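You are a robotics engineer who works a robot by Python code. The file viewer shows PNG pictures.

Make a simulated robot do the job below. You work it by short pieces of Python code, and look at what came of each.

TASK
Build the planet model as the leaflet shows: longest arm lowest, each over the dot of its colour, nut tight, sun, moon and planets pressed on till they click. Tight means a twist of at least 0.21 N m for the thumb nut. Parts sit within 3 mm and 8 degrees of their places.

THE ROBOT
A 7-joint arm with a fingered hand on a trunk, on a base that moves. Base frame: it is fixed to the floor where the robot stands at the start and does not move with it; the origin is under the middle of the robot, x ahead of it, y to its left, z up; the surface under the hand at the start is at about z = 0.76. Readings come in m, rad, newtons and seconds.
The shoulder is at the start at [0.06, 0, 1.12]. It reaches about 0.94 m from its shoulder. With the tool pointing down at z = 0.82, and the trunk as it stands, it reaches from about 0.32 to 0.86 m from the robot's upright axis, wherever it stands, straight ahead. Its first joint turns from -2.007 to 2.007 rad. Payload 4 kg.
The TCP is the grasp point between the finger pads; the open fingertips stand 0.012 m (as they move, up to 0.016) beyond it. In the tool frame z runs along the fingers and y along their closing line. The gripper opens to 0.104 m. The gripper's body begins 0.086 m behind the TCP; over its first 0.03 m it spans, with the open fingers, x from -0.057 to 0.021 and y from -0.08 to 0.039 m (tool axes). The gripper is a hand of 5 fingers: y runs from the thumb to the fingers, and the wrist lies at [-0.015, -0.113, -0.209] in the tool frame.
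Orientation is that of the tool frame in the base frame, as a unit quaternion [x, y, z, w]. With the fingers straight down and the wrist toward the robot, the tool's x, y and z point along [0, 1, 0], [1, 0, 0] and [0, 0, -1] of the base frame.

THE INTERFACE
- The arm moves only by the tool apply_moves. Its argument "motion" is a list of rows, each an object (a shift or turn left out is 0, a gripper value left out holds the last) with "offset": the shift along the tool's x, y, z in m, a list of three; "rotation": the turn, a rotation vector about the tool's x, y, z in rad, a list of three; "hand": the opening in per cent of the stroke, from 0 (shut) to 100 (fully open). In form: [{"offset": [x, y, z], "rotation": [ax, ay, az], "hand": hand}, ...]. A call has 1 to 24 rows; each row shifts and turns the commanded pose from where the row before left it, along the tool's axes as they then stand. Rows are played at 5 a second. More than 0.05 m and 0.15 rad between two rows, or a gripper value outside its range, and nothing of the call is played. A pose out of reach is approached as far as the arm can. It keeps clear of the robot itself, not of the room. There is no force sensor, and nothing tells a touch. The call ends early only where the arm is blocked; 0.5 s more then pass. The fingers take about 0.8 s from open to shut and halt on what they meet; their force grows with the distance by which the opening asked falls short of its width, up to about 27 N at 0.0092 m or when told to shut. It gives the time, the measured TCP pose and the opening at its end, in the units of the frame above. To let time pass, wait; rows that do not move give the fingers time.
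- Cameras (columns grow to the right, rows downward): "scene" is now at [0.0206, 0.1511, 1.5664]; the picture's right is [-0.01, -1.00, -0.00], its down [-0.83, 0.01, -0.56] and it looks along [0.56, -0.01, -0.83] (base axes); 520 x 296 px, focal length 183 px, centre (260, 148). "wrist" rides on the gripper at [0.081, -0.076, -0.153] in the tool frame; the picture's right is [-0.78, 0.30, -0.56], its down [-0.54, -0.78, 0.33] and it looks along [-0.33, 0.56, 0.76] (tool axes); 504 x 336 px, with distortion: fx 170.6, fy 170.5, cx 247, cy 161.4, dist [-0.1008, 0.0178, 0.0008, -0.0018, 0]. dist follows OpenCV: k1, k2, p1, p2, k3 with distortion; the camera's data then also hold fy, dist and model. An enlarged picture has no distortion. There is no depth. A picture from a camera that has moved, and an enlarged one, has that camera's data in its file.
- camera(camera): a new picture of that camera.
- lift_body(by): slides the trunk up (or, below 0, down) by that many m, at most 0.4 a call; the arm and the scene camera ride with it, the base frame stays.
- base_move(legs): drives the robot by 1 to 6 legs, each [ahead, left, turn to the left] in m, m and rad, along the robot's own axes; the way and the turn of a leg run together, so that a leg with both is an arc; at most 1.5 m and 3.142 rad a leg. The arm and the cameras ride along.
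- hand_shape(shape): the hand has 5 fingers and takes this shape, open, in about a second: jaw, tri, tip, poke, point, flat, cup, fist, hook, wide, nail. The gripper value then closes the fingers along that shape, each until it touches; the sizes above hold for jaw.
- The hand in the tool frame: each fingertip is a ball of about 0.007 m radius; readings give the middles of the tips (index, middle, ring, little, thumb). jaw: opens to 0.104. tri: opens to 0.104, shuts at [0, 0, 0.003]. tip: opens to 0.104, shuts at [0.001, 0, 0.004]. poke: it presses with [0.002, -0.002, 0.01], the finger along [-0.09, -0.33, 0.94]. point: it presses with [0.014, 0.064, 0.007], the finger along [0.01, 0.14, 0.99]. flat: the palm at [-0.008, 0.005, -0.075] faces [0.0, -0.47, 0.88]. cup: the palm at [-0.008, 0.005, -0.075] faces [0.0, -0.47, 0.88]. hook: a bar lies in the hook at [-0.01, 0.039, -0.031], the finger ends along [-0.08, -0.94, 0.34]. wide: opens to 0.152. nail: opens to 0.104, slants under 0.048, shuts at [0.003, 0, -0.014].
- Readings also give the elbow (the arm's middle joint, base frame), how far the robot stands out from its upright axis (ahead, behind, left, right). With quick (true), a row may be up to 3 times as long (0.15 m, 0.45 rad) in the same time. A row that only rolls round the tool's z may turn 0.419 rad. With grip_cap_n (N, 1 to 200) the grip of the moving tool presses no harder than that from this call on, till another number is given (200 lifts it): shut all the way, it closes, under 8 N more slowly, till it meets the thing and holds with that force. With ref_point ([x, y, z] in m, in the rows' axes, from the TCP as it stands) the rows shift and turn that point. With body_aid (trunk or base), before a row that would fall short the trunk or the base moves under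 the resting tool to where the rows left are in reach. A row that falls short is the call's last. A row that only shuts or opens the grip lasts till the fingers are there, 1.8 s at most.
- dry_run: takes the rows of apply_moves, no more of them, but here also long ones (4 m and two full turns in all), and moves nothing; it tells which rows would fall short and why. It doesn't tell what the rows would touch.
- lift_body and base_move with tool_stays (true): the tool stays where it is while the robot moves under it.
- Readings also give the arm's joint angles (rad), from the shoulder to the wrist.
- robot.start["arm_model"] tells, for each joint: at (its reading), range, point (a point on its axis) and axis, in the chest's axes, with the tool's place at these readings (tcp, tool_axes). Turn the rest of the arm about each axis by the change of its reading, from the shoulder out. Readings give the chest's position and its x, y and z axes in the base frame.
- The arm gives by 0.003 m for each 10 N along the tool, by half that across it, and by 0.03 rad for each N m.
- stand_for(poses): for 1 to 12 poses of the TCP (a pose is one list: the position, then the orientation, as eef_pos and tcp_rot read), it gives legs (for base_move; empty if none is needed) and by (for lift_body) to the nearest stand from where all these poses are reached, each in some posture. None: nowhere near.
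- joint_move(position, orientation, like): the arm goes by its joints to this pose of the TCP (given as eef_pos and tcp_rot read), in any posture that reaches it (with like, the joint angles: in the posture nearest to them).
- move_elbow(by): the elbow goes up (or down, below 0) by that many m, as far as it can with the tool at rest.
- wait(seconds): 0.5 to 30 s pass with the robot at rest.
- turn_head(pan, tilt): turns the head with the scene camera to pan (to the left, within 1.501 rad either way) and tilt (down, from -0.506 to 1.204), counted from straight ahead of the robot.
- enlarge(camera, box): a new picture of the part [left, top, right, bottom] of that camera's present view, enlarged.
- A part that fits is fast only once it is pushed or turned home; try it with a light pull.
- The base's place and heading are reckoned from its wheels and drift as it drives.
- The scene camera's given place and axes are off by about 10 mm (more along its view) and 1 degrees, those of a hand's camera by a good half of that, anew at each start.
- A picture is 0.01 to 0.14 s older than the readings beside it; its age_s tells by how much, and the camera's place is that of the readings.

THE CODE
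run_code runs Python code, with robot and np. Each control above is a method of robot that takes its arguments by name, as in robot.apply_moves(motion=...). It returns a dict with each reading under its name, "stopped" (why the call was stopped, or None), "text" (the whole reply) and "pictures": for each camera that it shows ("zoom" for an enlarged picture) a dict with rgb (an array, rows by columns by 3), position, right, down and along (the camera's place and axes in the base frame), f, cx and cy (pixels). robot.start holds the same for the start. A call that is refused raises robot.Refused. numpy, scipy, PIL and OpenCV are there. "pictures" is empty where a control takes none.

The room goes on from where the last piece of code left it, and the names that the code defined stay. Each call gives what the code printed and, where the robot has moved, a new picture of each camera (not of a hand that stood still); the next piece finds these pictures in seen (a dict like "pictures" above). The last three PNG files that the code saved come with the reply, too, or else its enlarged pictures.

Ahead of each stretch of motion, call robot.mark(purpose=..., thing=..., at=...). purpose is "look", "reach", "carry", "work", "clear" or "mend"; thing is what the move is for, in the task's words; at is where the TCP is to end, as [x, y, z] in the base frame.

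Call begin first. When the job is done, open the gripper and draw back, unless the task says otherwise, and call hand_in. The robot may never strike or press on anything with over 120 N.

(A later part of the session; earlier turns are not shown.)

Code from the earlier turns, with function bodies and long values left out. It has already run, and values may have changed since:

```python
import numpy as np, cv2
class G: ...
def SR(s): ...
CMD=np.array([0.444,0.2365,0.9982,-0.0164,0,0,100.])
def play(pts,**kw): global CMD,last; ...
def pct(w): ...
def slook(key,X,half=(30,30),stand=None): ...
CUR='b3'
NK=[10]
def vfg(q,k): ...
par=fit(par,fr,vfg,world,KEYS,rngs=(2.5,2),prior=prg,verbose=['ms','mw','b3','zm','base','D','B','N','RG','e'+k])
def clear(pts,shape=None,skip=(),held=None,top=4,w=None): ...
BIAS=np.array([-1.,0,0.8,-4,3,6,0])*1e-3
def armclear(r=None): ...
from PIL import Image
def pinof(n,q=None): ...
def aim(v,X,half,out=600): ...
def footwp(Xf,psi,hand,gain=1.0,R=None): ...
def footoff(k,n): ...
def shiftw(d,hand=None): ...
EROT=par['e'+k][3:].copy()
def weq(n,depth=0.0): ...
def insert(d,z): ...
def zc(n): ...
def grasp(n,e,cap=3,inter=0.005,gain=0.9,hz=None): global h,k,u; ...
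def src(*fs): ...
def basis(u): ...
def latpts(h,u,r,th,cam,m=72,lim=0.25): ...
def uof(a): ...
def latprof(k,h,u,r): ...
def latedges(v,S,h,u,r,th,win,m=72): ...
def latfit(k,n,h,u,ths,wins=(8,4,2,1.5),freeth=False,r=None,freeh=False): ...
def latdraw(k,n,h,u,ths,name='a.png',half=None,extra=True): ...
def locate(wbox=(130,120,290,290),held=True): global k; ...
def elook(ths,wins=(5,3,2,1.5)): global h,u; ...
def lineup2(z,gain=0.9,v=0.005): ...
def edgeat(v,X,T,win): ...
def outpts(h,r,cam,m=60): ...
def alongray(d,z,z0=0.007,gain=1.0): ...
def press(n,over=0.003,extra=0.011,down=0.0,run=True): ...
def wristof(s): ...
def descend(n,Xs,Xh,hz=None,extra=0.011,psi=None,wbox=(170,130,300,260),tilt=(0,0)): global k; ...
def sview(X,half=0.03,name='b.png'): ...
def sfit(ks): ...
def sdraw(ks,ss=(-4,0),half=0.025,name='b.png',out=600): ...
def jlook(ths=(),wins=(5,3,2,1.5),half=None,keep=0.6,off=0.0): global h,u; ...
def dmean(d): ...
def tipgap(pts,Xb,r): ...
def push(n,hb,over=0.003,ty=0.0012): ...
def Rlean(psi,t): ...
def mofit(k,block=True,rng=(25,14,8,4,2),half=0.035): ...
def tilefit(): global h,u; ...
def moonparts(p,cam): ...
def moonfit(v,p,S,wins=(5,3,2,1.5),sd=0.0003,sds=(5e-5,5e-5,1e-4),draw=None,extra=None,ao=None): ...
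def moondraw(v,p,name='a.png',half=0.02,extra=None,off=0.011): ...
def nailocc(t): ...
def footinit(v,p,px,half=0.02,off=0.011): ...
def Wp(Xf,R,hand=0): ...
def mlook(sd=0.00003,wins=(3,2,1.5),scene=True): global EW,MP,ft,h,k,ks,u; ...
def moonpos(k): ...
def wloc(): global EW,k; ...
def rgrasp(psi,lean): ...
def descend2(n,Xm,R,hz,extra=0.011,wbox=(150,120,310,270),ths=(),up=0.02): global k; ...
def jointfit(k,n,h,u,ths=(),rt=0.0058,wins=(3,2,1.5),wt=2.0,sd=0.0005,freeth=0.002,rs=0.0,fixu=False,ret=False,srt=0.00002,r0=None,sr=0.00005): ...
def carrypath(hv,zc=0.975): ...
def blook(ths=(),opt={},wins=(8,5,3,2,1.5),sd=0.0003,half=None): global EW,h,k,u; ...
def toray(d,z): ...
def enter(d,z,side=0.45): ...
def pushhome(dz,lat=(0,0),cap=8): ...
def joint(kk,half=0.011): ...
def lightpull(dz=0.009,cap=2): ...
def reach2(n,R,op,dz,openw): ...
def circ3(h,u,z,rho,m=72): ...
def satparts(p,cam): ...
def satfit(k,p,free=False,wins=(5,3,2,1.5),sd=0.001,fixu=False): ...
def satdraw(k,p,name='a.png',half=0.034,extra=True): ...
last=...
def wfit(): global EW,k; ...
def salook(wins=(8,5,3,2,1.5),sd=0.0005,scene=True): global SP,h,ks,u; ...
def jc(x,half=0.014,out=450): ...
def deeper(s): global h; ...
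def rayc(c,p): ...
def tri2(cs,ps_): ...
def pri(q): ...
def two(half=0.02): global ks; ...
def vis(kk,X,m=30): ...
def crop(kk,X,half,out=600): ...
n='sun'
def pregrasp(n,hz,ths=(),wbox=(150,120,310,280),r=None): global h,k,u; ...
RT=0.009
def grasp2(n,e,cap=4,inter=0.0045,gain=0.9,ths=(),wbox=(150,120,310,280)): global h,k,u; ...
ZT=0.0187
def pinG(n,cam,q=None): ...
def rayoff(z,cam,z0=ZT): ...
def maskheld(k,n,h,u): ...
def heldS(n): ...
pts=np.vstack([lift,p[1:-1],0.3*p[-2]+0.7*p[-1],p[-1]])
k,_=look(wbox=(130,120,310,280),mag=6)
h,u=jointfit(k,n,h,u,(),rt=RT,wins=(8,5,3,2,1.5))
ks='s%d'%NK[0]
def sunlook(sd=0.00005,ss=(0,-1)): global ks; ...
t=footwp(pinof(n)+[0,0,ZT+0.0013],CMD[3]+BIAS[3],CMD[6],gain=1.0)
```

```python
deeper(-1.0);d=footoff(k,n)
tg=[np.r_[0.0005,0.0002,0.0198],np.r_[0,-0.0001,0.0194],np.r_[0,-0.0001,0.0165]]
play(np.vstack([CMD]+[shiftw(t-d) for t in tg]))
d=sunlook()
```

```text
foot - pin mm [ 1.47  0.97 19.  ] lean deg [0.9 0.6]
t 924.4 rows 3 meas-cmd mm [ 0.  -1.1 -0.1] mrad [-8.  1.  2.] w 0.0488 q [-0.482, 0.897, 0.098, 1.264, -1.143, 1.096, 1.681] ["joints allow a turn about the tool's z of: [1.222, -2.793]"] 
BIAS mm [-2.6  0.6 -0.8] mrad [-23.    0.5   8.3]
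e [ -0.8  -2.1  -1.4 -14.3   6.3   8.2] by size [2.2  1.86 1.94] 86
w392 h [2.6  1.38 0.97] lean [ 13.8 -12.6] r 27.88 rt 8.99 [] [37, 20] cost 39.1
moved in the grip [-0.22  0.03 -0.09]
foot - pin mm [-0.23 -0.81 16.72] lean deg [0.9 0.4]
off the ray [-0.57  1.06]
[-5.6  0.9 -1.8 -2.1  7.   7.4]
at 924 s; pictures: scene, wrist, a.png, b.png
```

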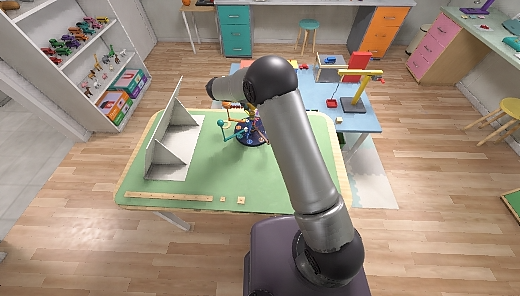

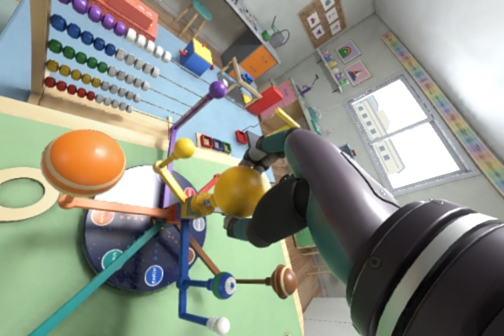

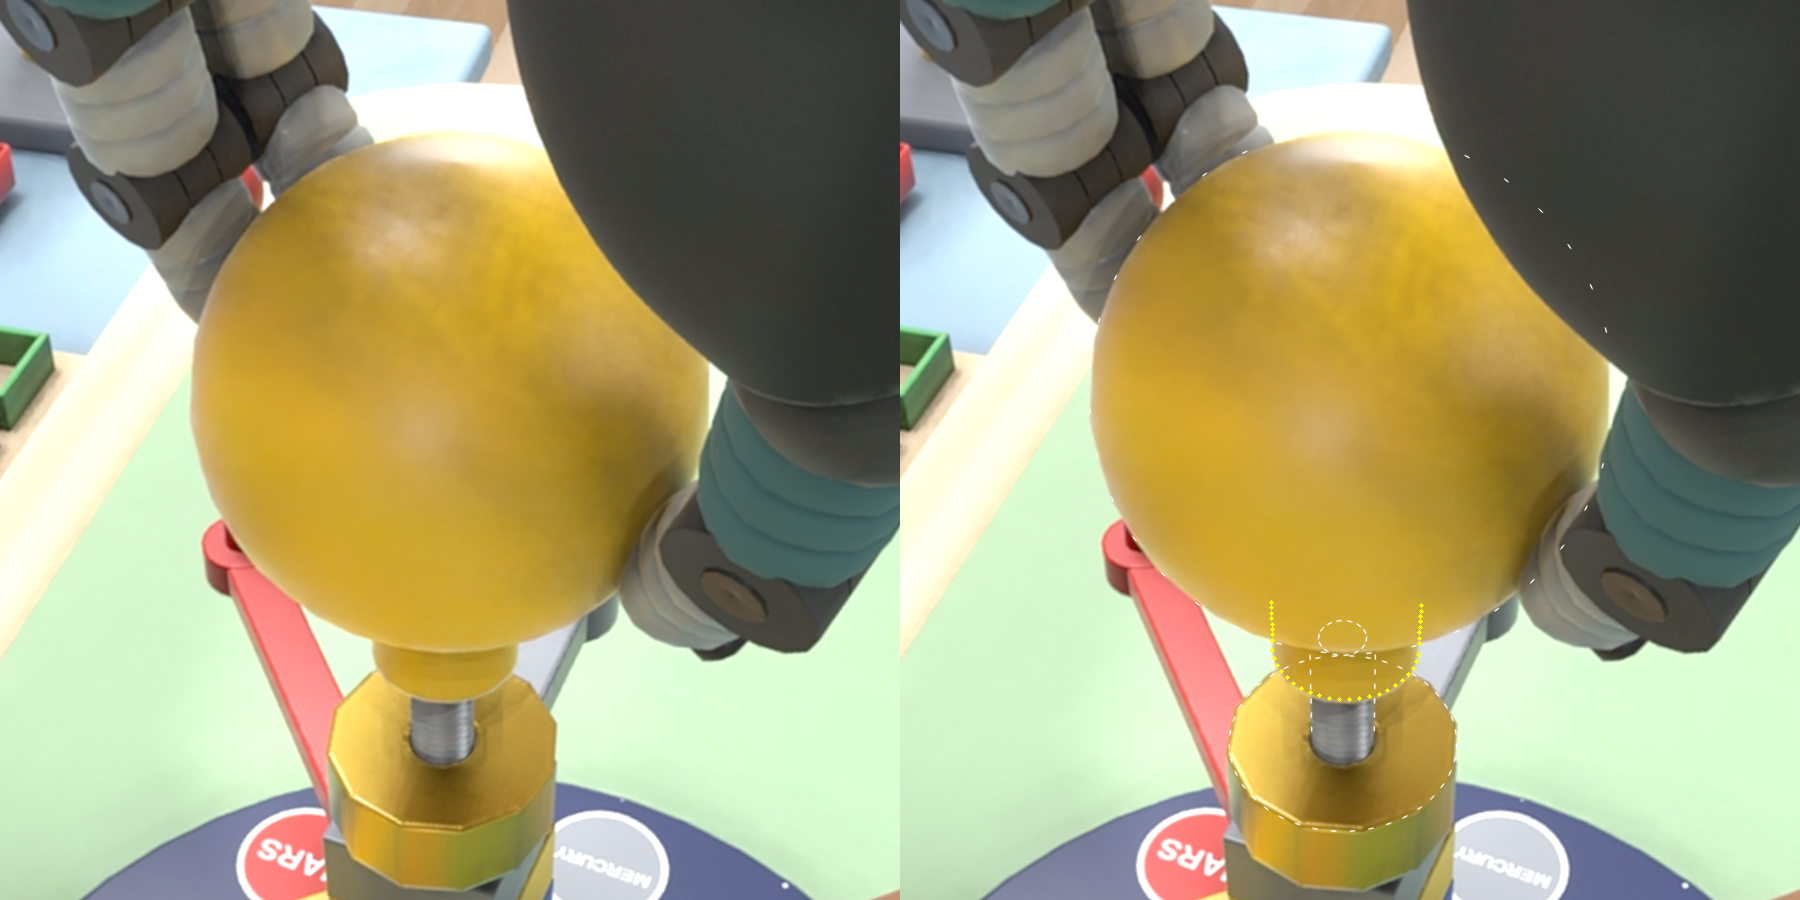

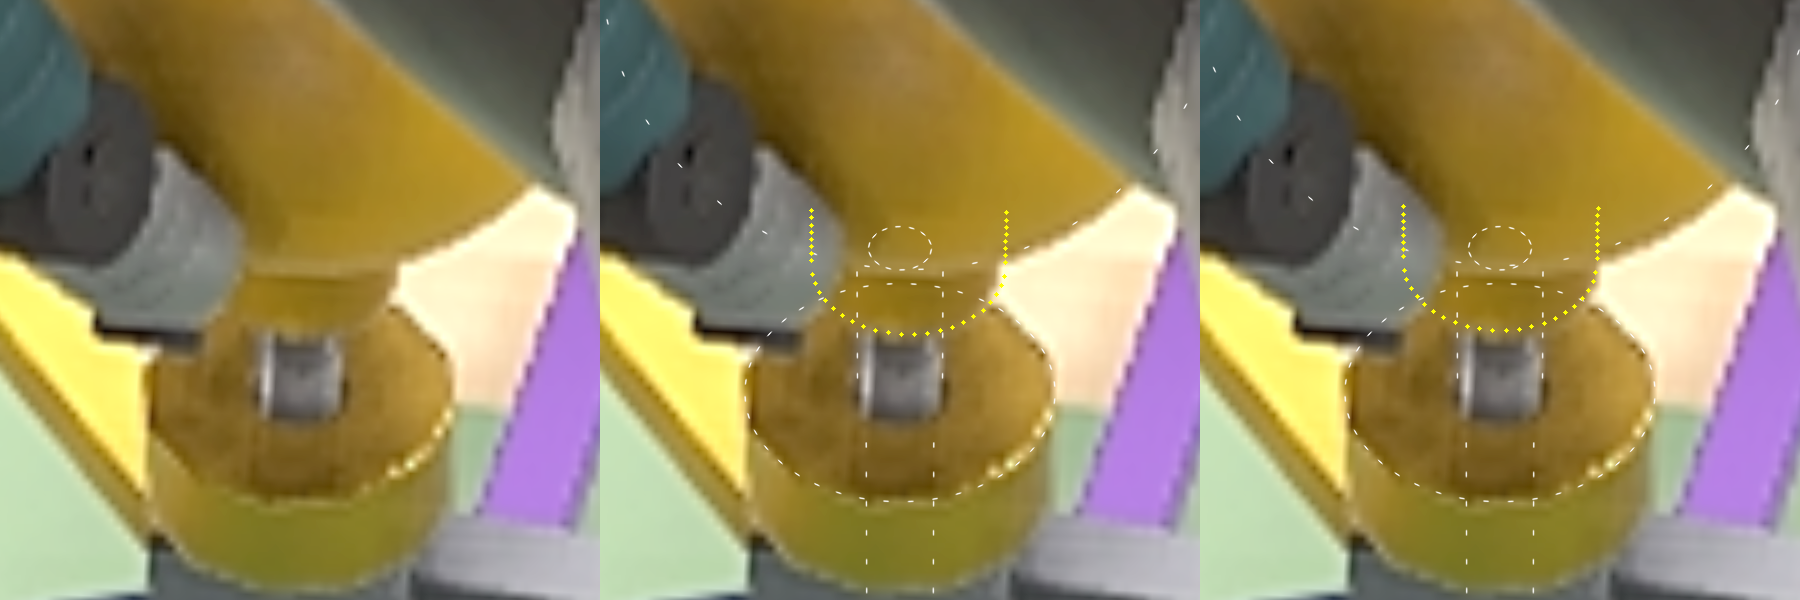

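```python
robot.mark(purpose='work',thing='sun',at=[float(x) for x in CMD[:3]-[0,0,0.009]])
pushhome(0.010,(0.0004,0.0004),cap=8);print(np.array(last['fingertips'])[[0,1,4]].tolist())
d=sunlook(sd=0.0005)
```

```text
t 925.7 rows 4 meas-cmd mm [ 1.3 -0.6 -0.6] mrad [-11.   2.   5.] w 0.048 q [-0.485, 0.918, 0.094, 1.255, -1.147, 1.091, 1.693] ["joints allow a turn about the tool's z of: [1.047, -2.793]"] 
[[0.0089, 0.0329, 0.0042], [-0.0072, 0.0311, 0.0042], [-0.0004, -0.031, 0.0028]]
BIAS mm [-1.9  1.6 -0.7] mrad [-24.5   0.4   8.9]
e [ -1.9  -1.2  -2.  -14.    5.3   8.3] by size [ 2.38  1.71 -3.19] 75
w394 h [ 2.38  1.71 -3.21] lean [ 11.7 -12.4] r 28.00 rt 9.02 [] [35, 21] cost 45.5
moved in the grip [-0.22  0.33 -4.18]
foot - pin mm [ 0.12  0.22 10.95] lean deg [-0.1 -1.4]
off the ray [-1.24  8.13]
[-5.7  0.9 -1.7 -2.2  7.   8.1]
at 926 s; pictures: scene, wrist, a.png, b.png
```

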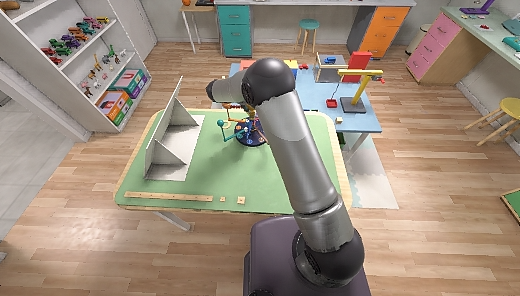

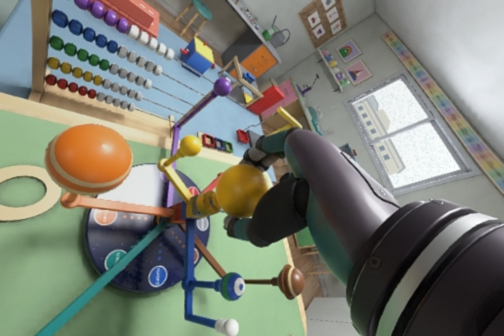

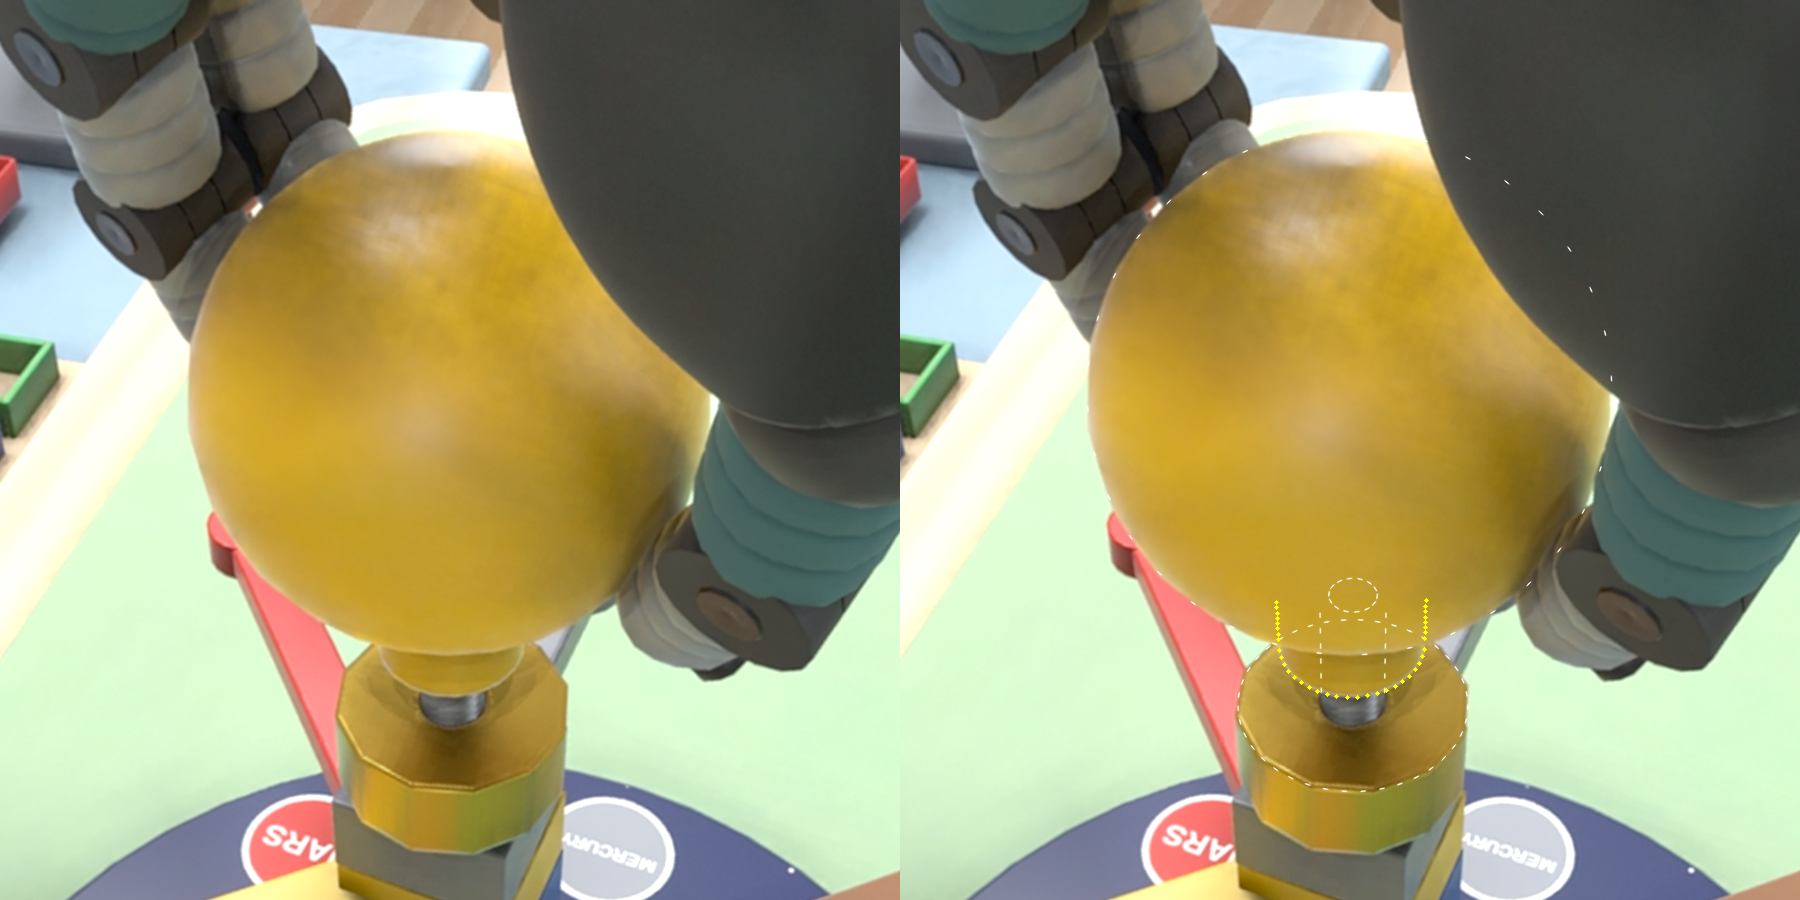

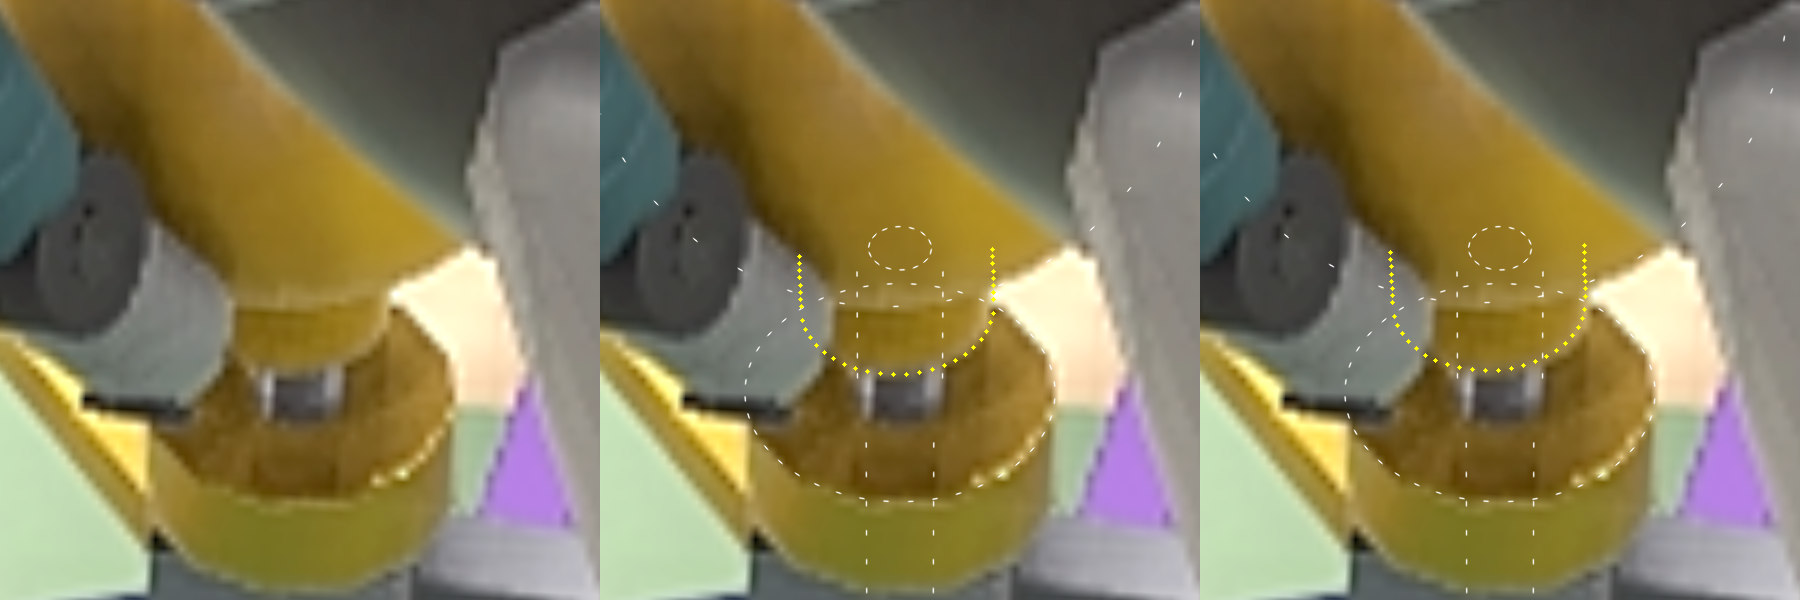

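```python
print(CMD[6]*0.00104);op=pct(0.043);k0=k;ks0=ks
play(np.vstack([CMD,shiftw([0,0,0],op),shiftw([0,0,-0.002],op),shiftw([0,0,-0.004],op),shiftw([0,0,-0.0055],op)]),grip_cap_n=10);print(np.array(last['fingertips'])[[0,1,4]].tolist())
d=sunlook(sd=0.0005)
```

```text
0.047935551760357235
t 927.3 rows 4 meas-cmd mm [ 1.6 -1.5  2.1] mrad [-10.  -1.   1.] w 0.0447 q [-0.485, 0.922, 0.089, 1.258, -1.15, 1.084, 1.702] ["joints allow a turn about the tool's z of: [1.222, -2.793]"] 
[[0.0095, 0.0304, 0.0034], [-0.0086, 0.029, 0.0039], [0.0002, -0.0299, 0.0035]]
BIAS mm [-1.9 -0.   1.4] mrad [-24.4   0.6   7.1]
e [ -1.1  -0.7  -1.4 -13.3   5.8   7.9] by size [ 2.14  2.   -4.82] 71
w396 h [ 2.2   1.88 -4.99] lean [ 12.6 -13. ] r 27.99 rt 9.02 [] [33, 22] cost 36.2
moved in the grip [-0.18  0.17 -1.78]
foot - pin mm [ 0.03 -0.3   9.32] lean deg [-0.  -0.4]
off the ray [-1.68  9.4 ]
[-6.1  1.1 -1.5 -2.   7.5  8.3]
at 927 s; pictures: scene, wrist, a.png, b.png
```

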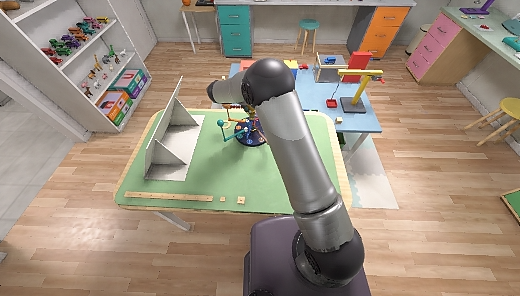

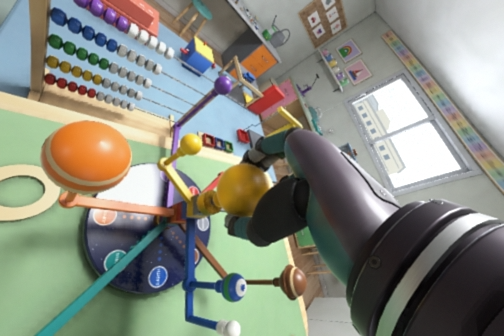

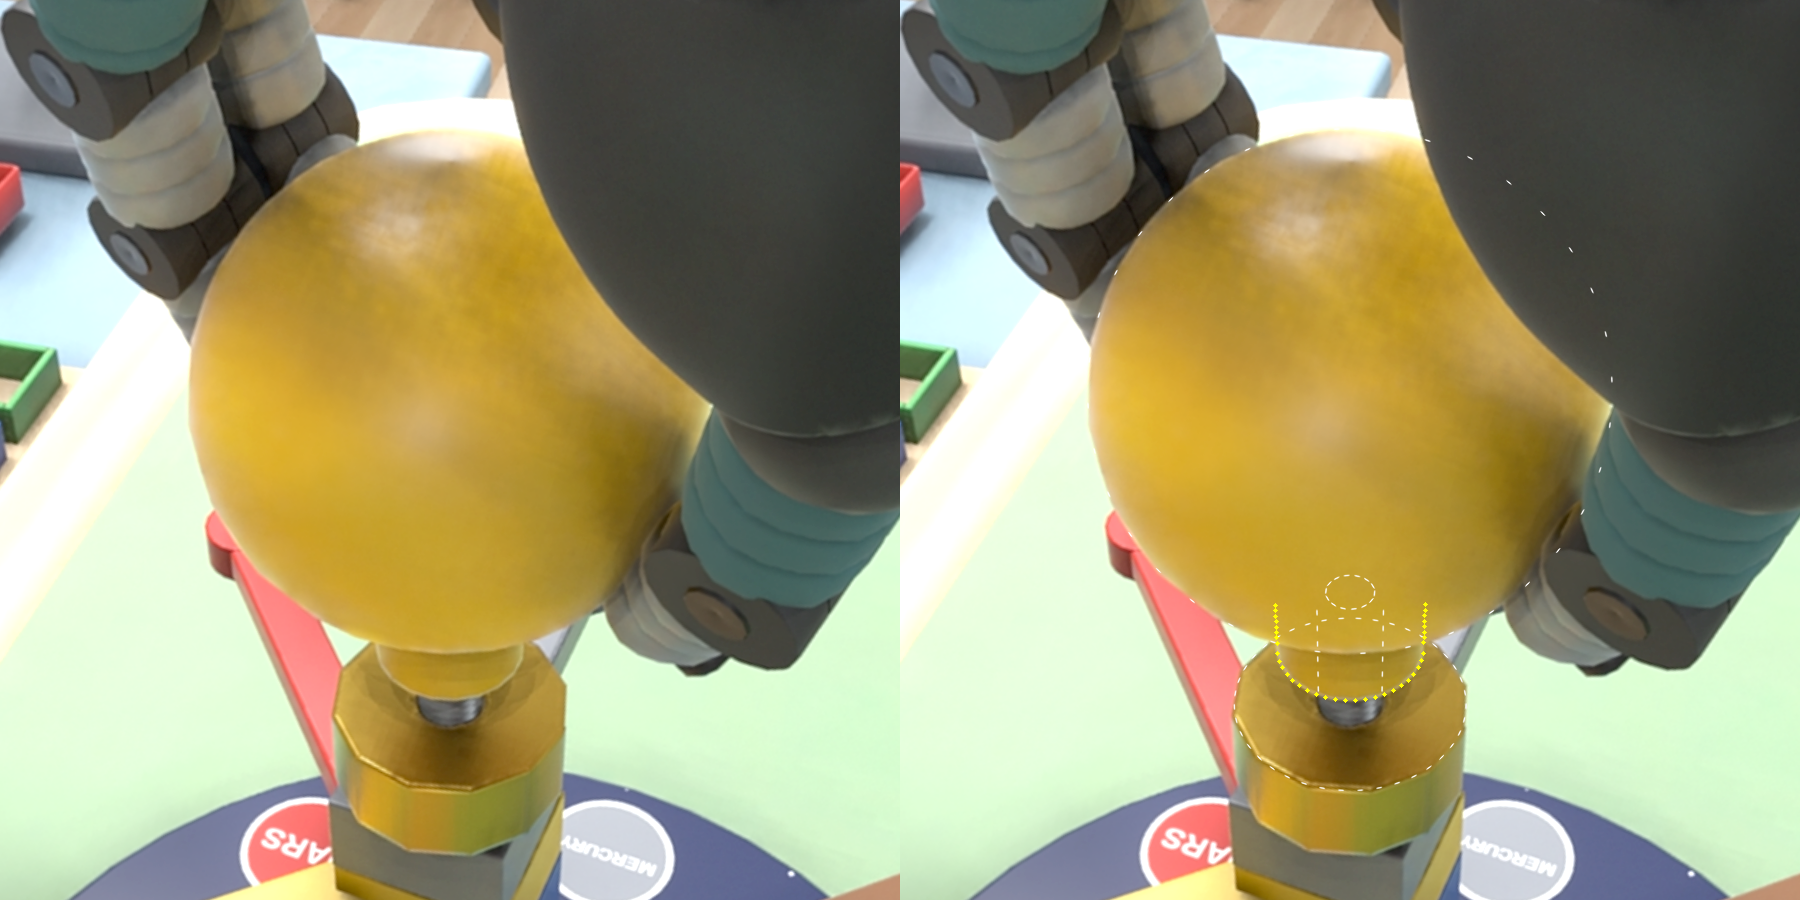

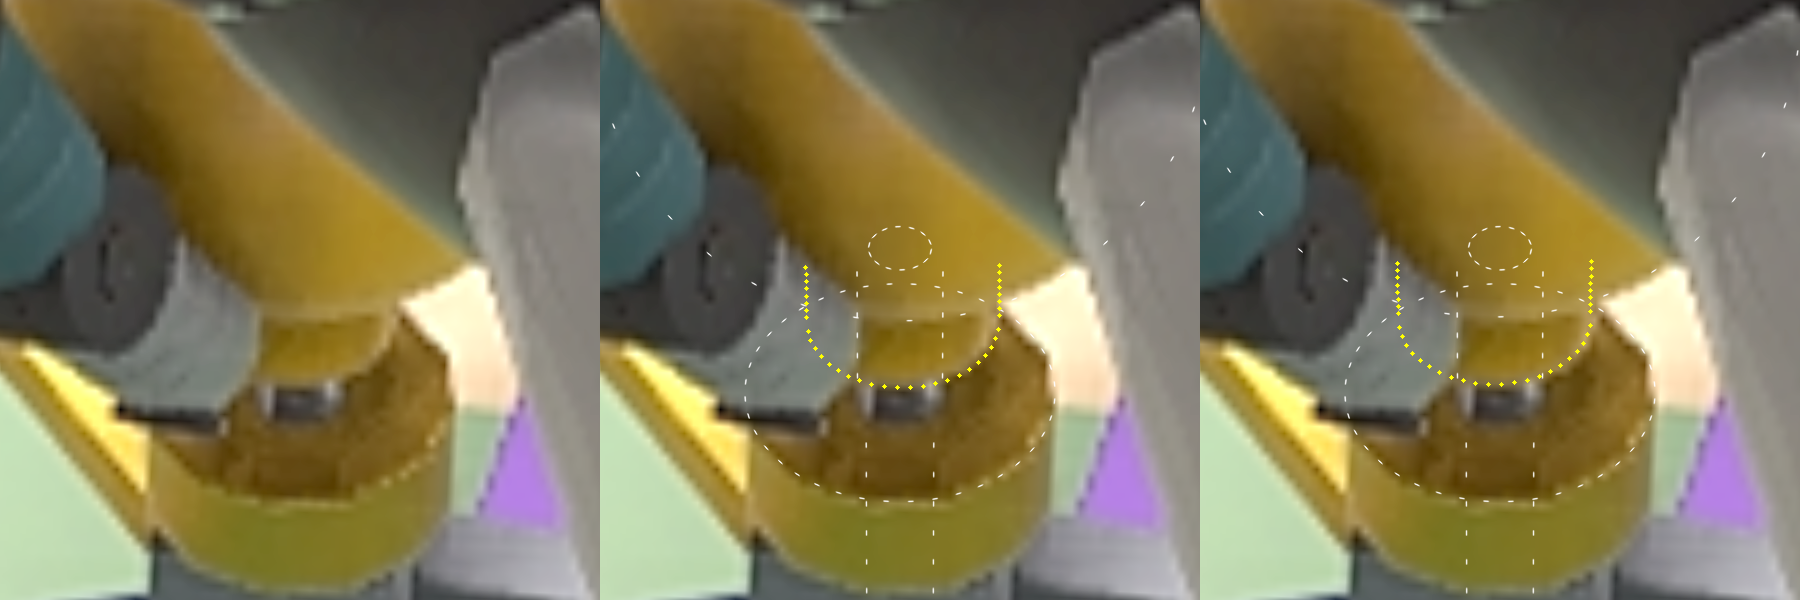

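```python
op=pct(0.0395);k1=k;ks1=ks
play(np.vstack([CMD,shiftw([0,0,0],op),shiftw([0,0,-0.0015],op),shiftw([0,0,-0.003],op),shiftw([0,0,-0.004],op)]),grip_cap_n=14);print(np.array(last['fingertips'])[[0,1,4]].tolist())
d=sunlook(sd=0.0005)
def jn(kk): 
    c=aim(vfg(par,kk),pinof(n)+[0,0,0.008],0.02,600);return np.clip((c['rgb']/255)**0.8*255*1.1,0,255).astype(np.uint8)
Image.fromarray(np.vstack([np.hstack([jn(x) for x in (k0,k1,k)]),np.hstack([jn(x) for x in (ks0,ks1,ks)])])).save('b.png')
```

```text
t 928.8 rows 4 meas-cmd mm [ 1.  -1.9  1.3] mrad [-11.   1.   3.] w 0.0419 q [-0.487, 0.929, 0.086, 1.262, -1.154, 1.079, 1.71] ["joints allow a turn about the tool's z of: [1.222, -2.793]"] 
[[0.0091, 0.0296, 0.0039], [-0.0095, 0.0285, 0.0043], [-0.0005, -0.0267, 0.0035]]
BIAS mm [-2.3 -0.7  0.9] mrad [-23.9  -1.7   7.7]
e [ -0.7  -1.9  -0.7 -12.3   5.2   7.9] by size [ 2.15  2.82 -9.79] 73
w398 h [ 2.15  2.74 -9.94] lean [ 12.7 -13.1] r 28.00 rt 9.02 [] [35, 23] cost 45.5
moved in the grip [-0.04  0.86 -4.95]
foot - pin mm [0.05 0.07 9.61] lean deg [-0.  -0.3]
off the ray [-1.69  9.77]
[-5.9  0.9 -1.8 -2.3  7.2  8.3]
at 929 s; pictures: scene, wrist, a.png, b.png
```

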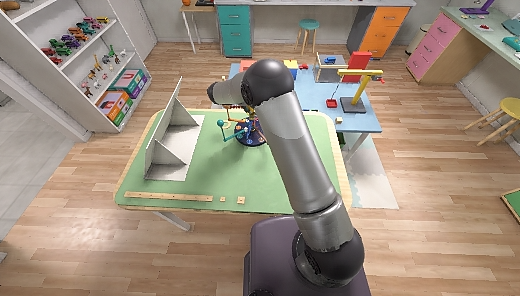

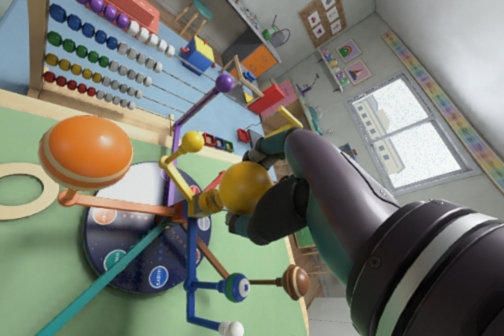

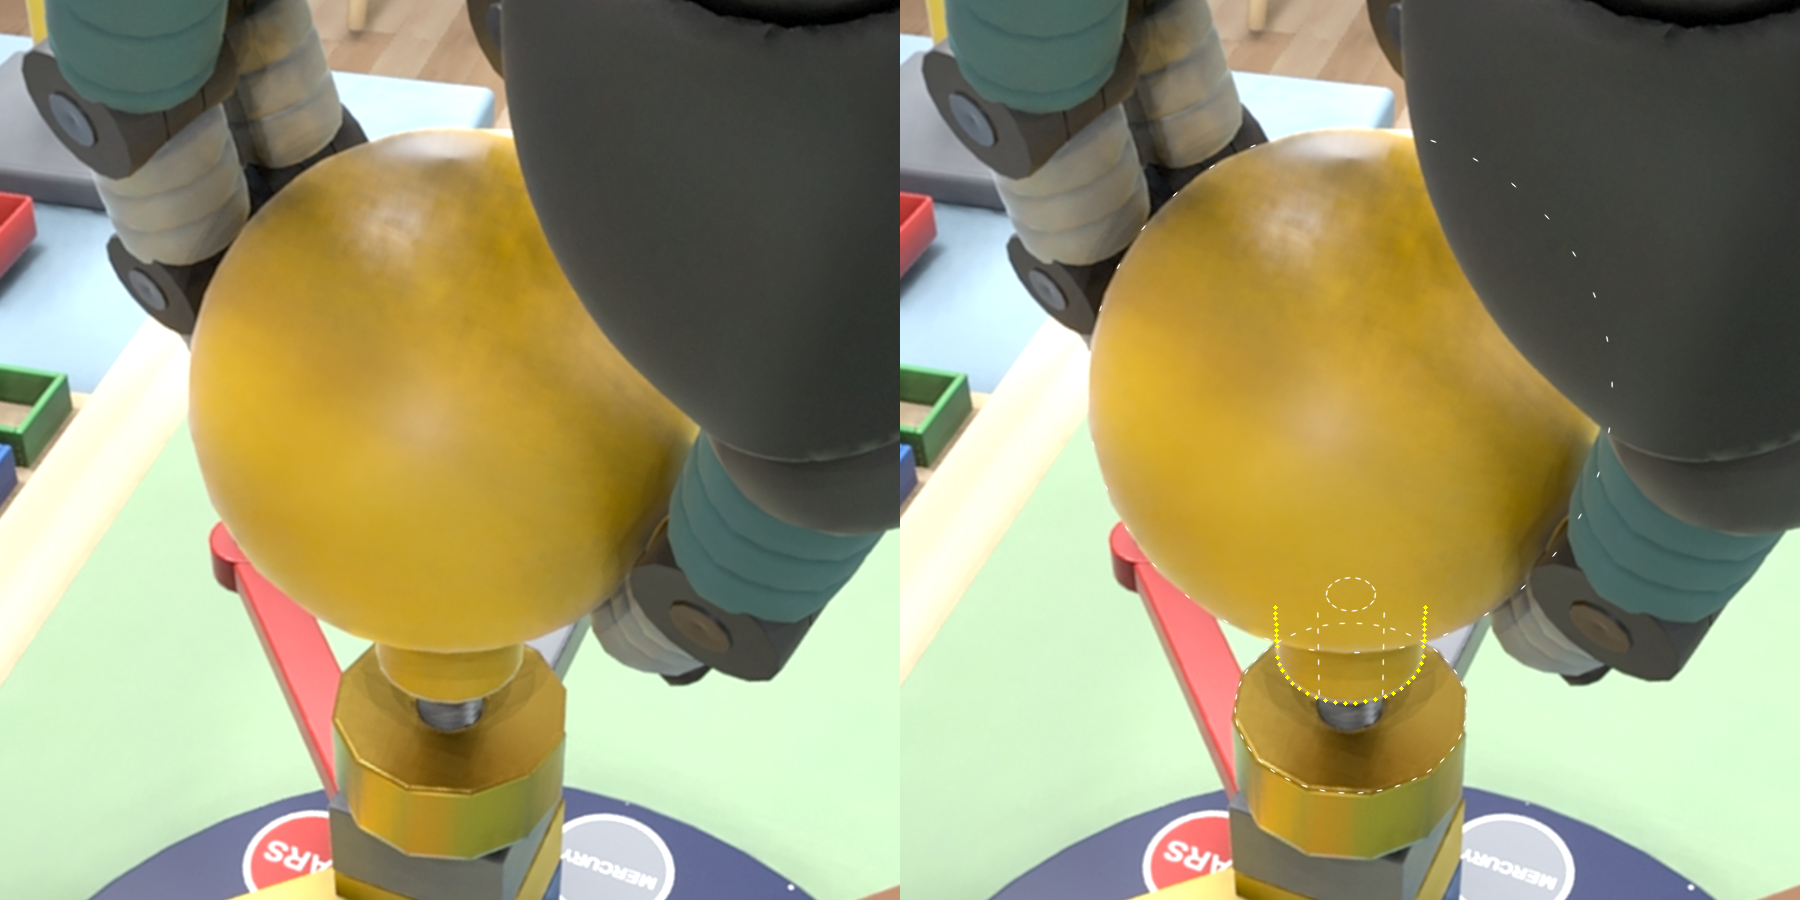

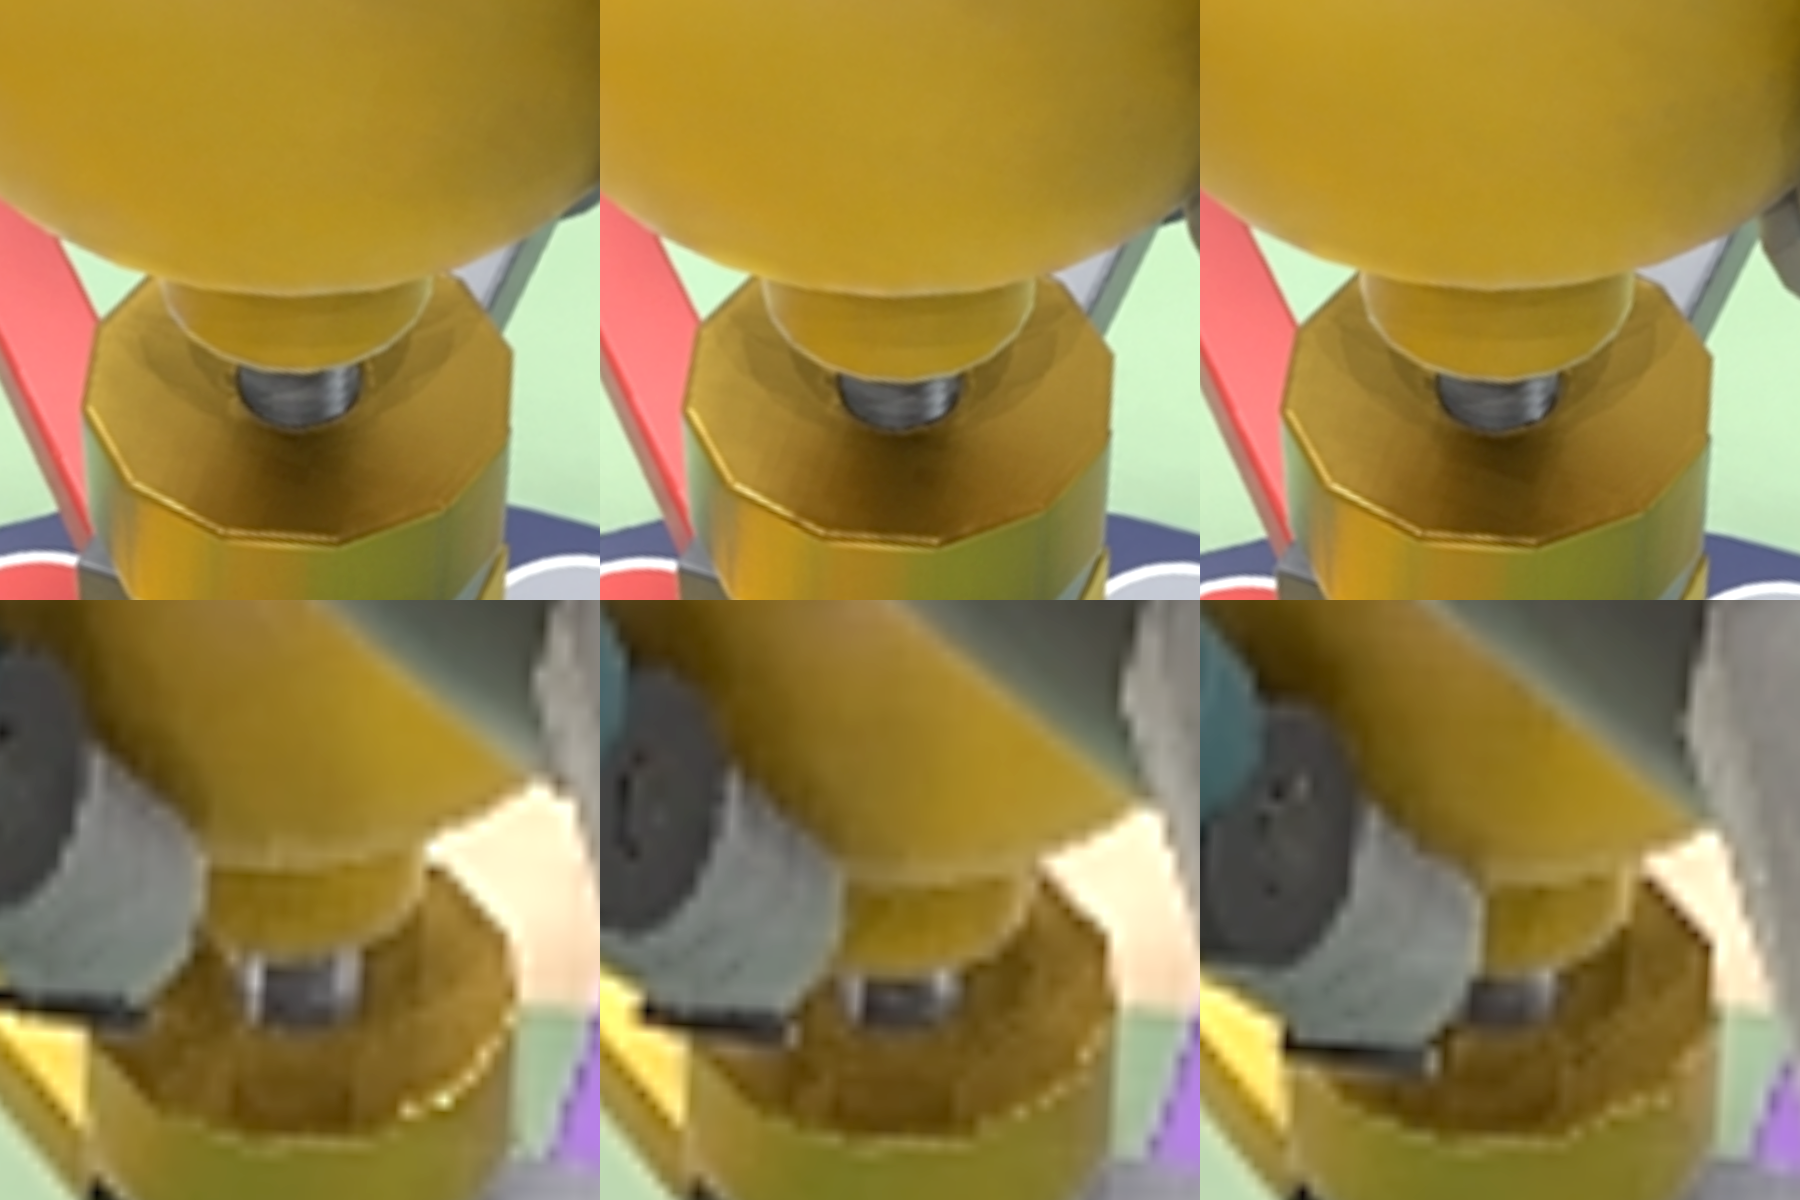

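```python
op=pct(0.063);o=CMD.copy();o[6]=op;o[2]+=0.0012
t=o.copy();t[:3]+=SR(CMD)@(h-[0.0003,0.0017,0.0125]);t[2]+=0.0004
w9,_=weq(n,0.009);print(w9);c_=t.copy();c_[6]=pct(w9-0.0085);m=(o+t)/2;t[6]=pct(w9+0.004)
pts=np.vstack([CMD,o,m,t,c_,c_]);BIAS[2]=-0.0007;clear(pts,skip=('sun','post'))
play(pts,grip_cap_n=6);print(np.array(last['fingertips'])[[0,1,4]].tolist())
h=np.array([0.0003,0.0017,0.0125]);d=sunlook(sd=0.002)
```

```text
0.053061189599197076
clear (5 rows): thumb-Earth 25mm@1.0; index-Mercury 27mm@0.0; thumb-grey 31mm@0.0; index-grey 38mm@0.0
t 931.2 rows 5 meas-cmd mm [ 0.7 -1.8 -1.3] mrad [-11.   0.   9.] w 0.0498 q [-0.496, 0.908, 0.096, 1.232, -1.127, 1.115, 1.663] ["joints allow a turn about the tool's z of: [1.047, -2.793]"] 
[[0.0093, 0.0334, 0.0046], [-0.0091, 0.0334, 0.004], [0.0001, -0.0322, 0.0031]]
BIAS mm [-2.   0.3 -1.5] mrad [-22.9  -1.1  10.8]
e [ -1.4  -0.8  -2.1 -13.7   7.    7.1] by size [-0.94  2.35 12.37] 81
w400 h [-1.03  2.47 12.54] lean [ 12.8 -13.1] r 28.01 rt 8.99 [] [38, 19] cost 42.8
moved in the grip [-1.33  0.77  0.04]
foot - pin mm [-0.14 -0.24  9.32] lean deg [-0.2 -0.2]
off the ray [-1.63  9.  ]
[-5.9  0.9 -1.8 -2.1  7.2  7.9]
at 931 s; pictures: scene, wrist, a.png, b.png
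```

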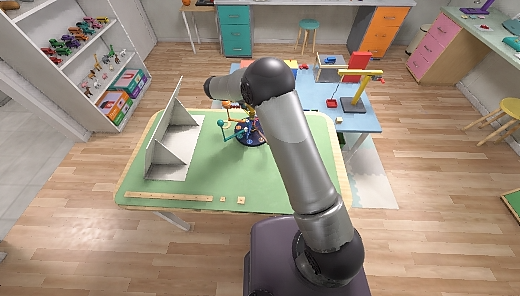

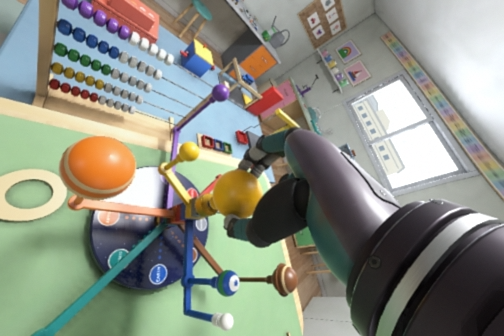

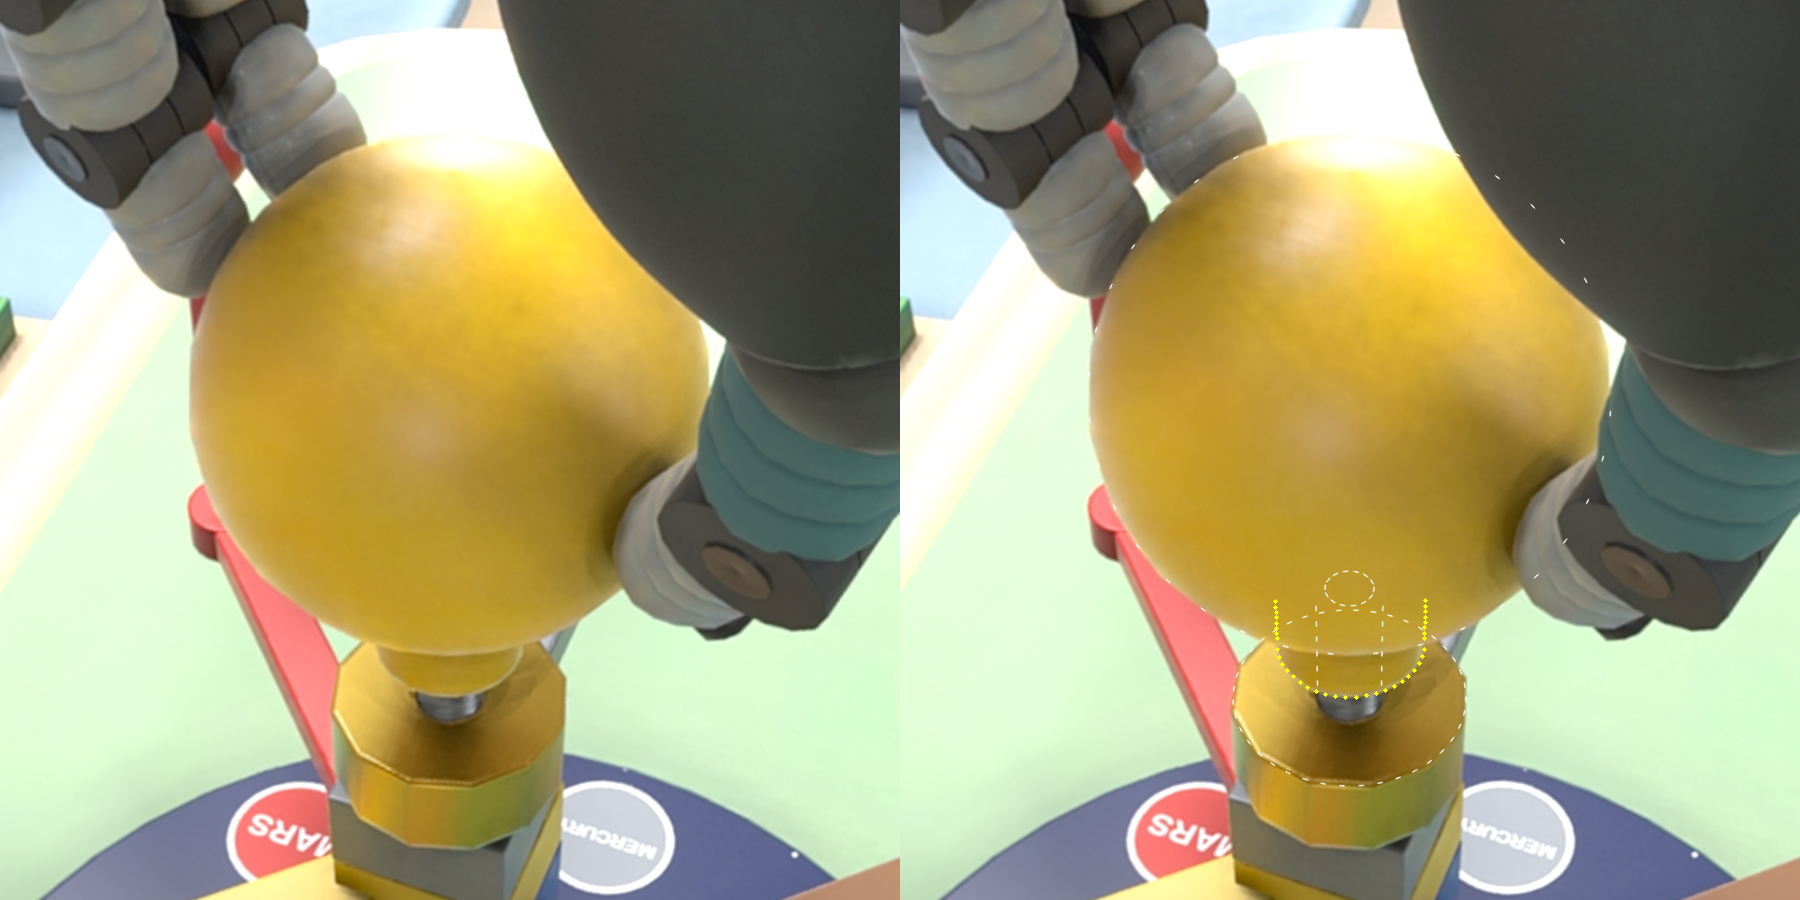

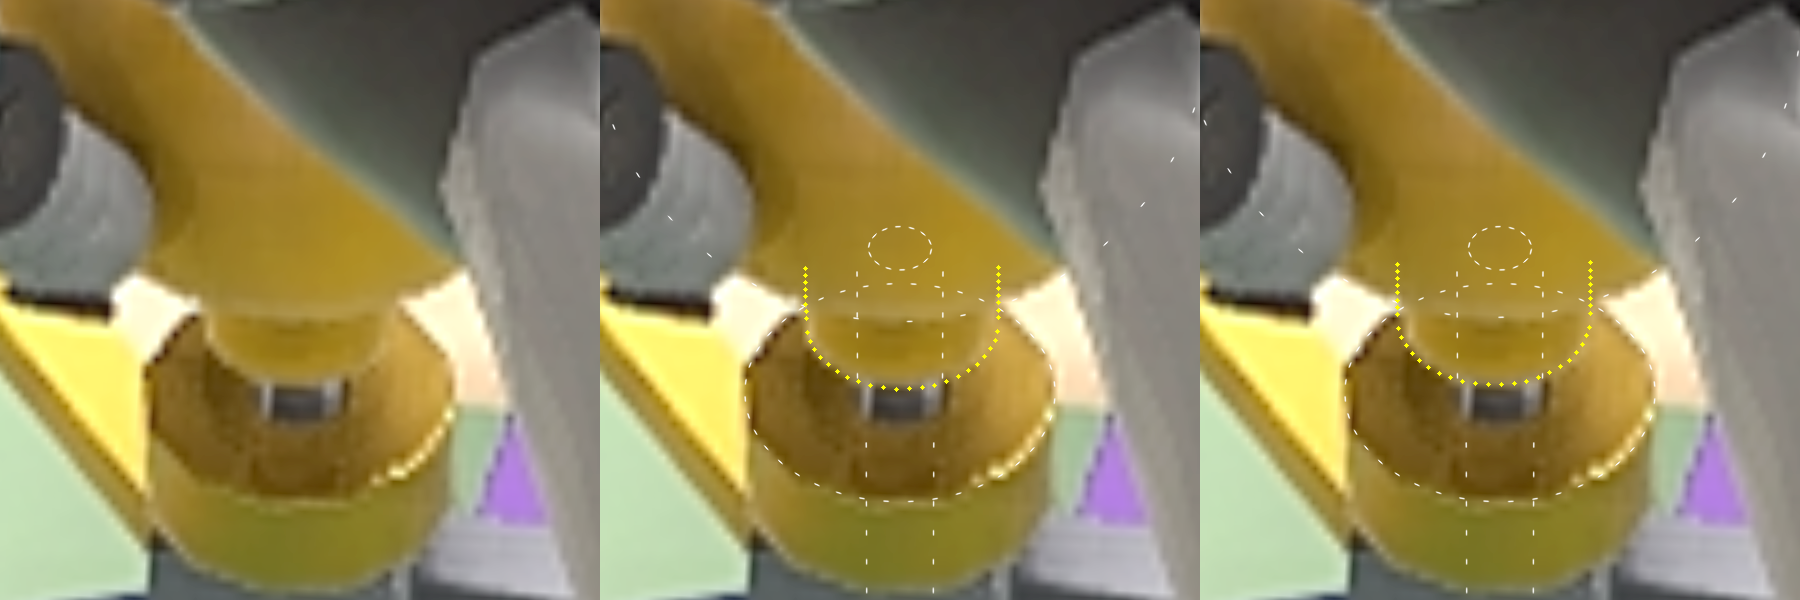

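```python
k2=k;ks2=ks;pushhome(0.0085,(0,0),cap=14);print(np.array(last['fingertips'])[[0,1,4]].tolist())
d=sunlook(sd=0.002)
Image.fromarray(np.vstack([np.hstack([jn(x) for x in (k1,k2,k)]),np.hstack([jn(x) for x in (ks1,ks2,ks)])])).save('b.png')
```

```text
t 932.7 rows 4 meas-cmd mm [ 2.1 -0.7  6.7] mrad [-13.  -1.  -1.] w 0.0485 q [-0.485, 0.918, 0.115, 1.223, -1.148, 1.126, 1.676] ["joints allow a turn about the tool's z of: [1.047, -2.793]"] 
[[0.0085, 0.0335, 0.0041], [-0.0091, 0.0334, 0.004], [-0.0006, -0.0308, 0.0027]]
BIAS mm [-1.3  1.2  5.8] mrad [-28.2  -2.9   5.1]
e [ -1.5  -0.6   0.3 -14.3   5.6   8.7] by size [-2.28  2.62 11.56] 78
w402 h [-2.29  2.59 11.5 ] lean [ 12.4 -13.4] r 28.01 rt 8.99 [] [37, 18] cost 44.9
moved in the grip [-1.26  0.11 -1.03]
foot - pin mm [-0.11 -0.28  9.44] lean deg [-0.2 -0.4]
off the ray [-1.57  8.99]
[-6.1  0.8 -1.8 -2.4  7.5  7.8]
at 933 s; pictures: scene, wrist, a.png, b.png
```

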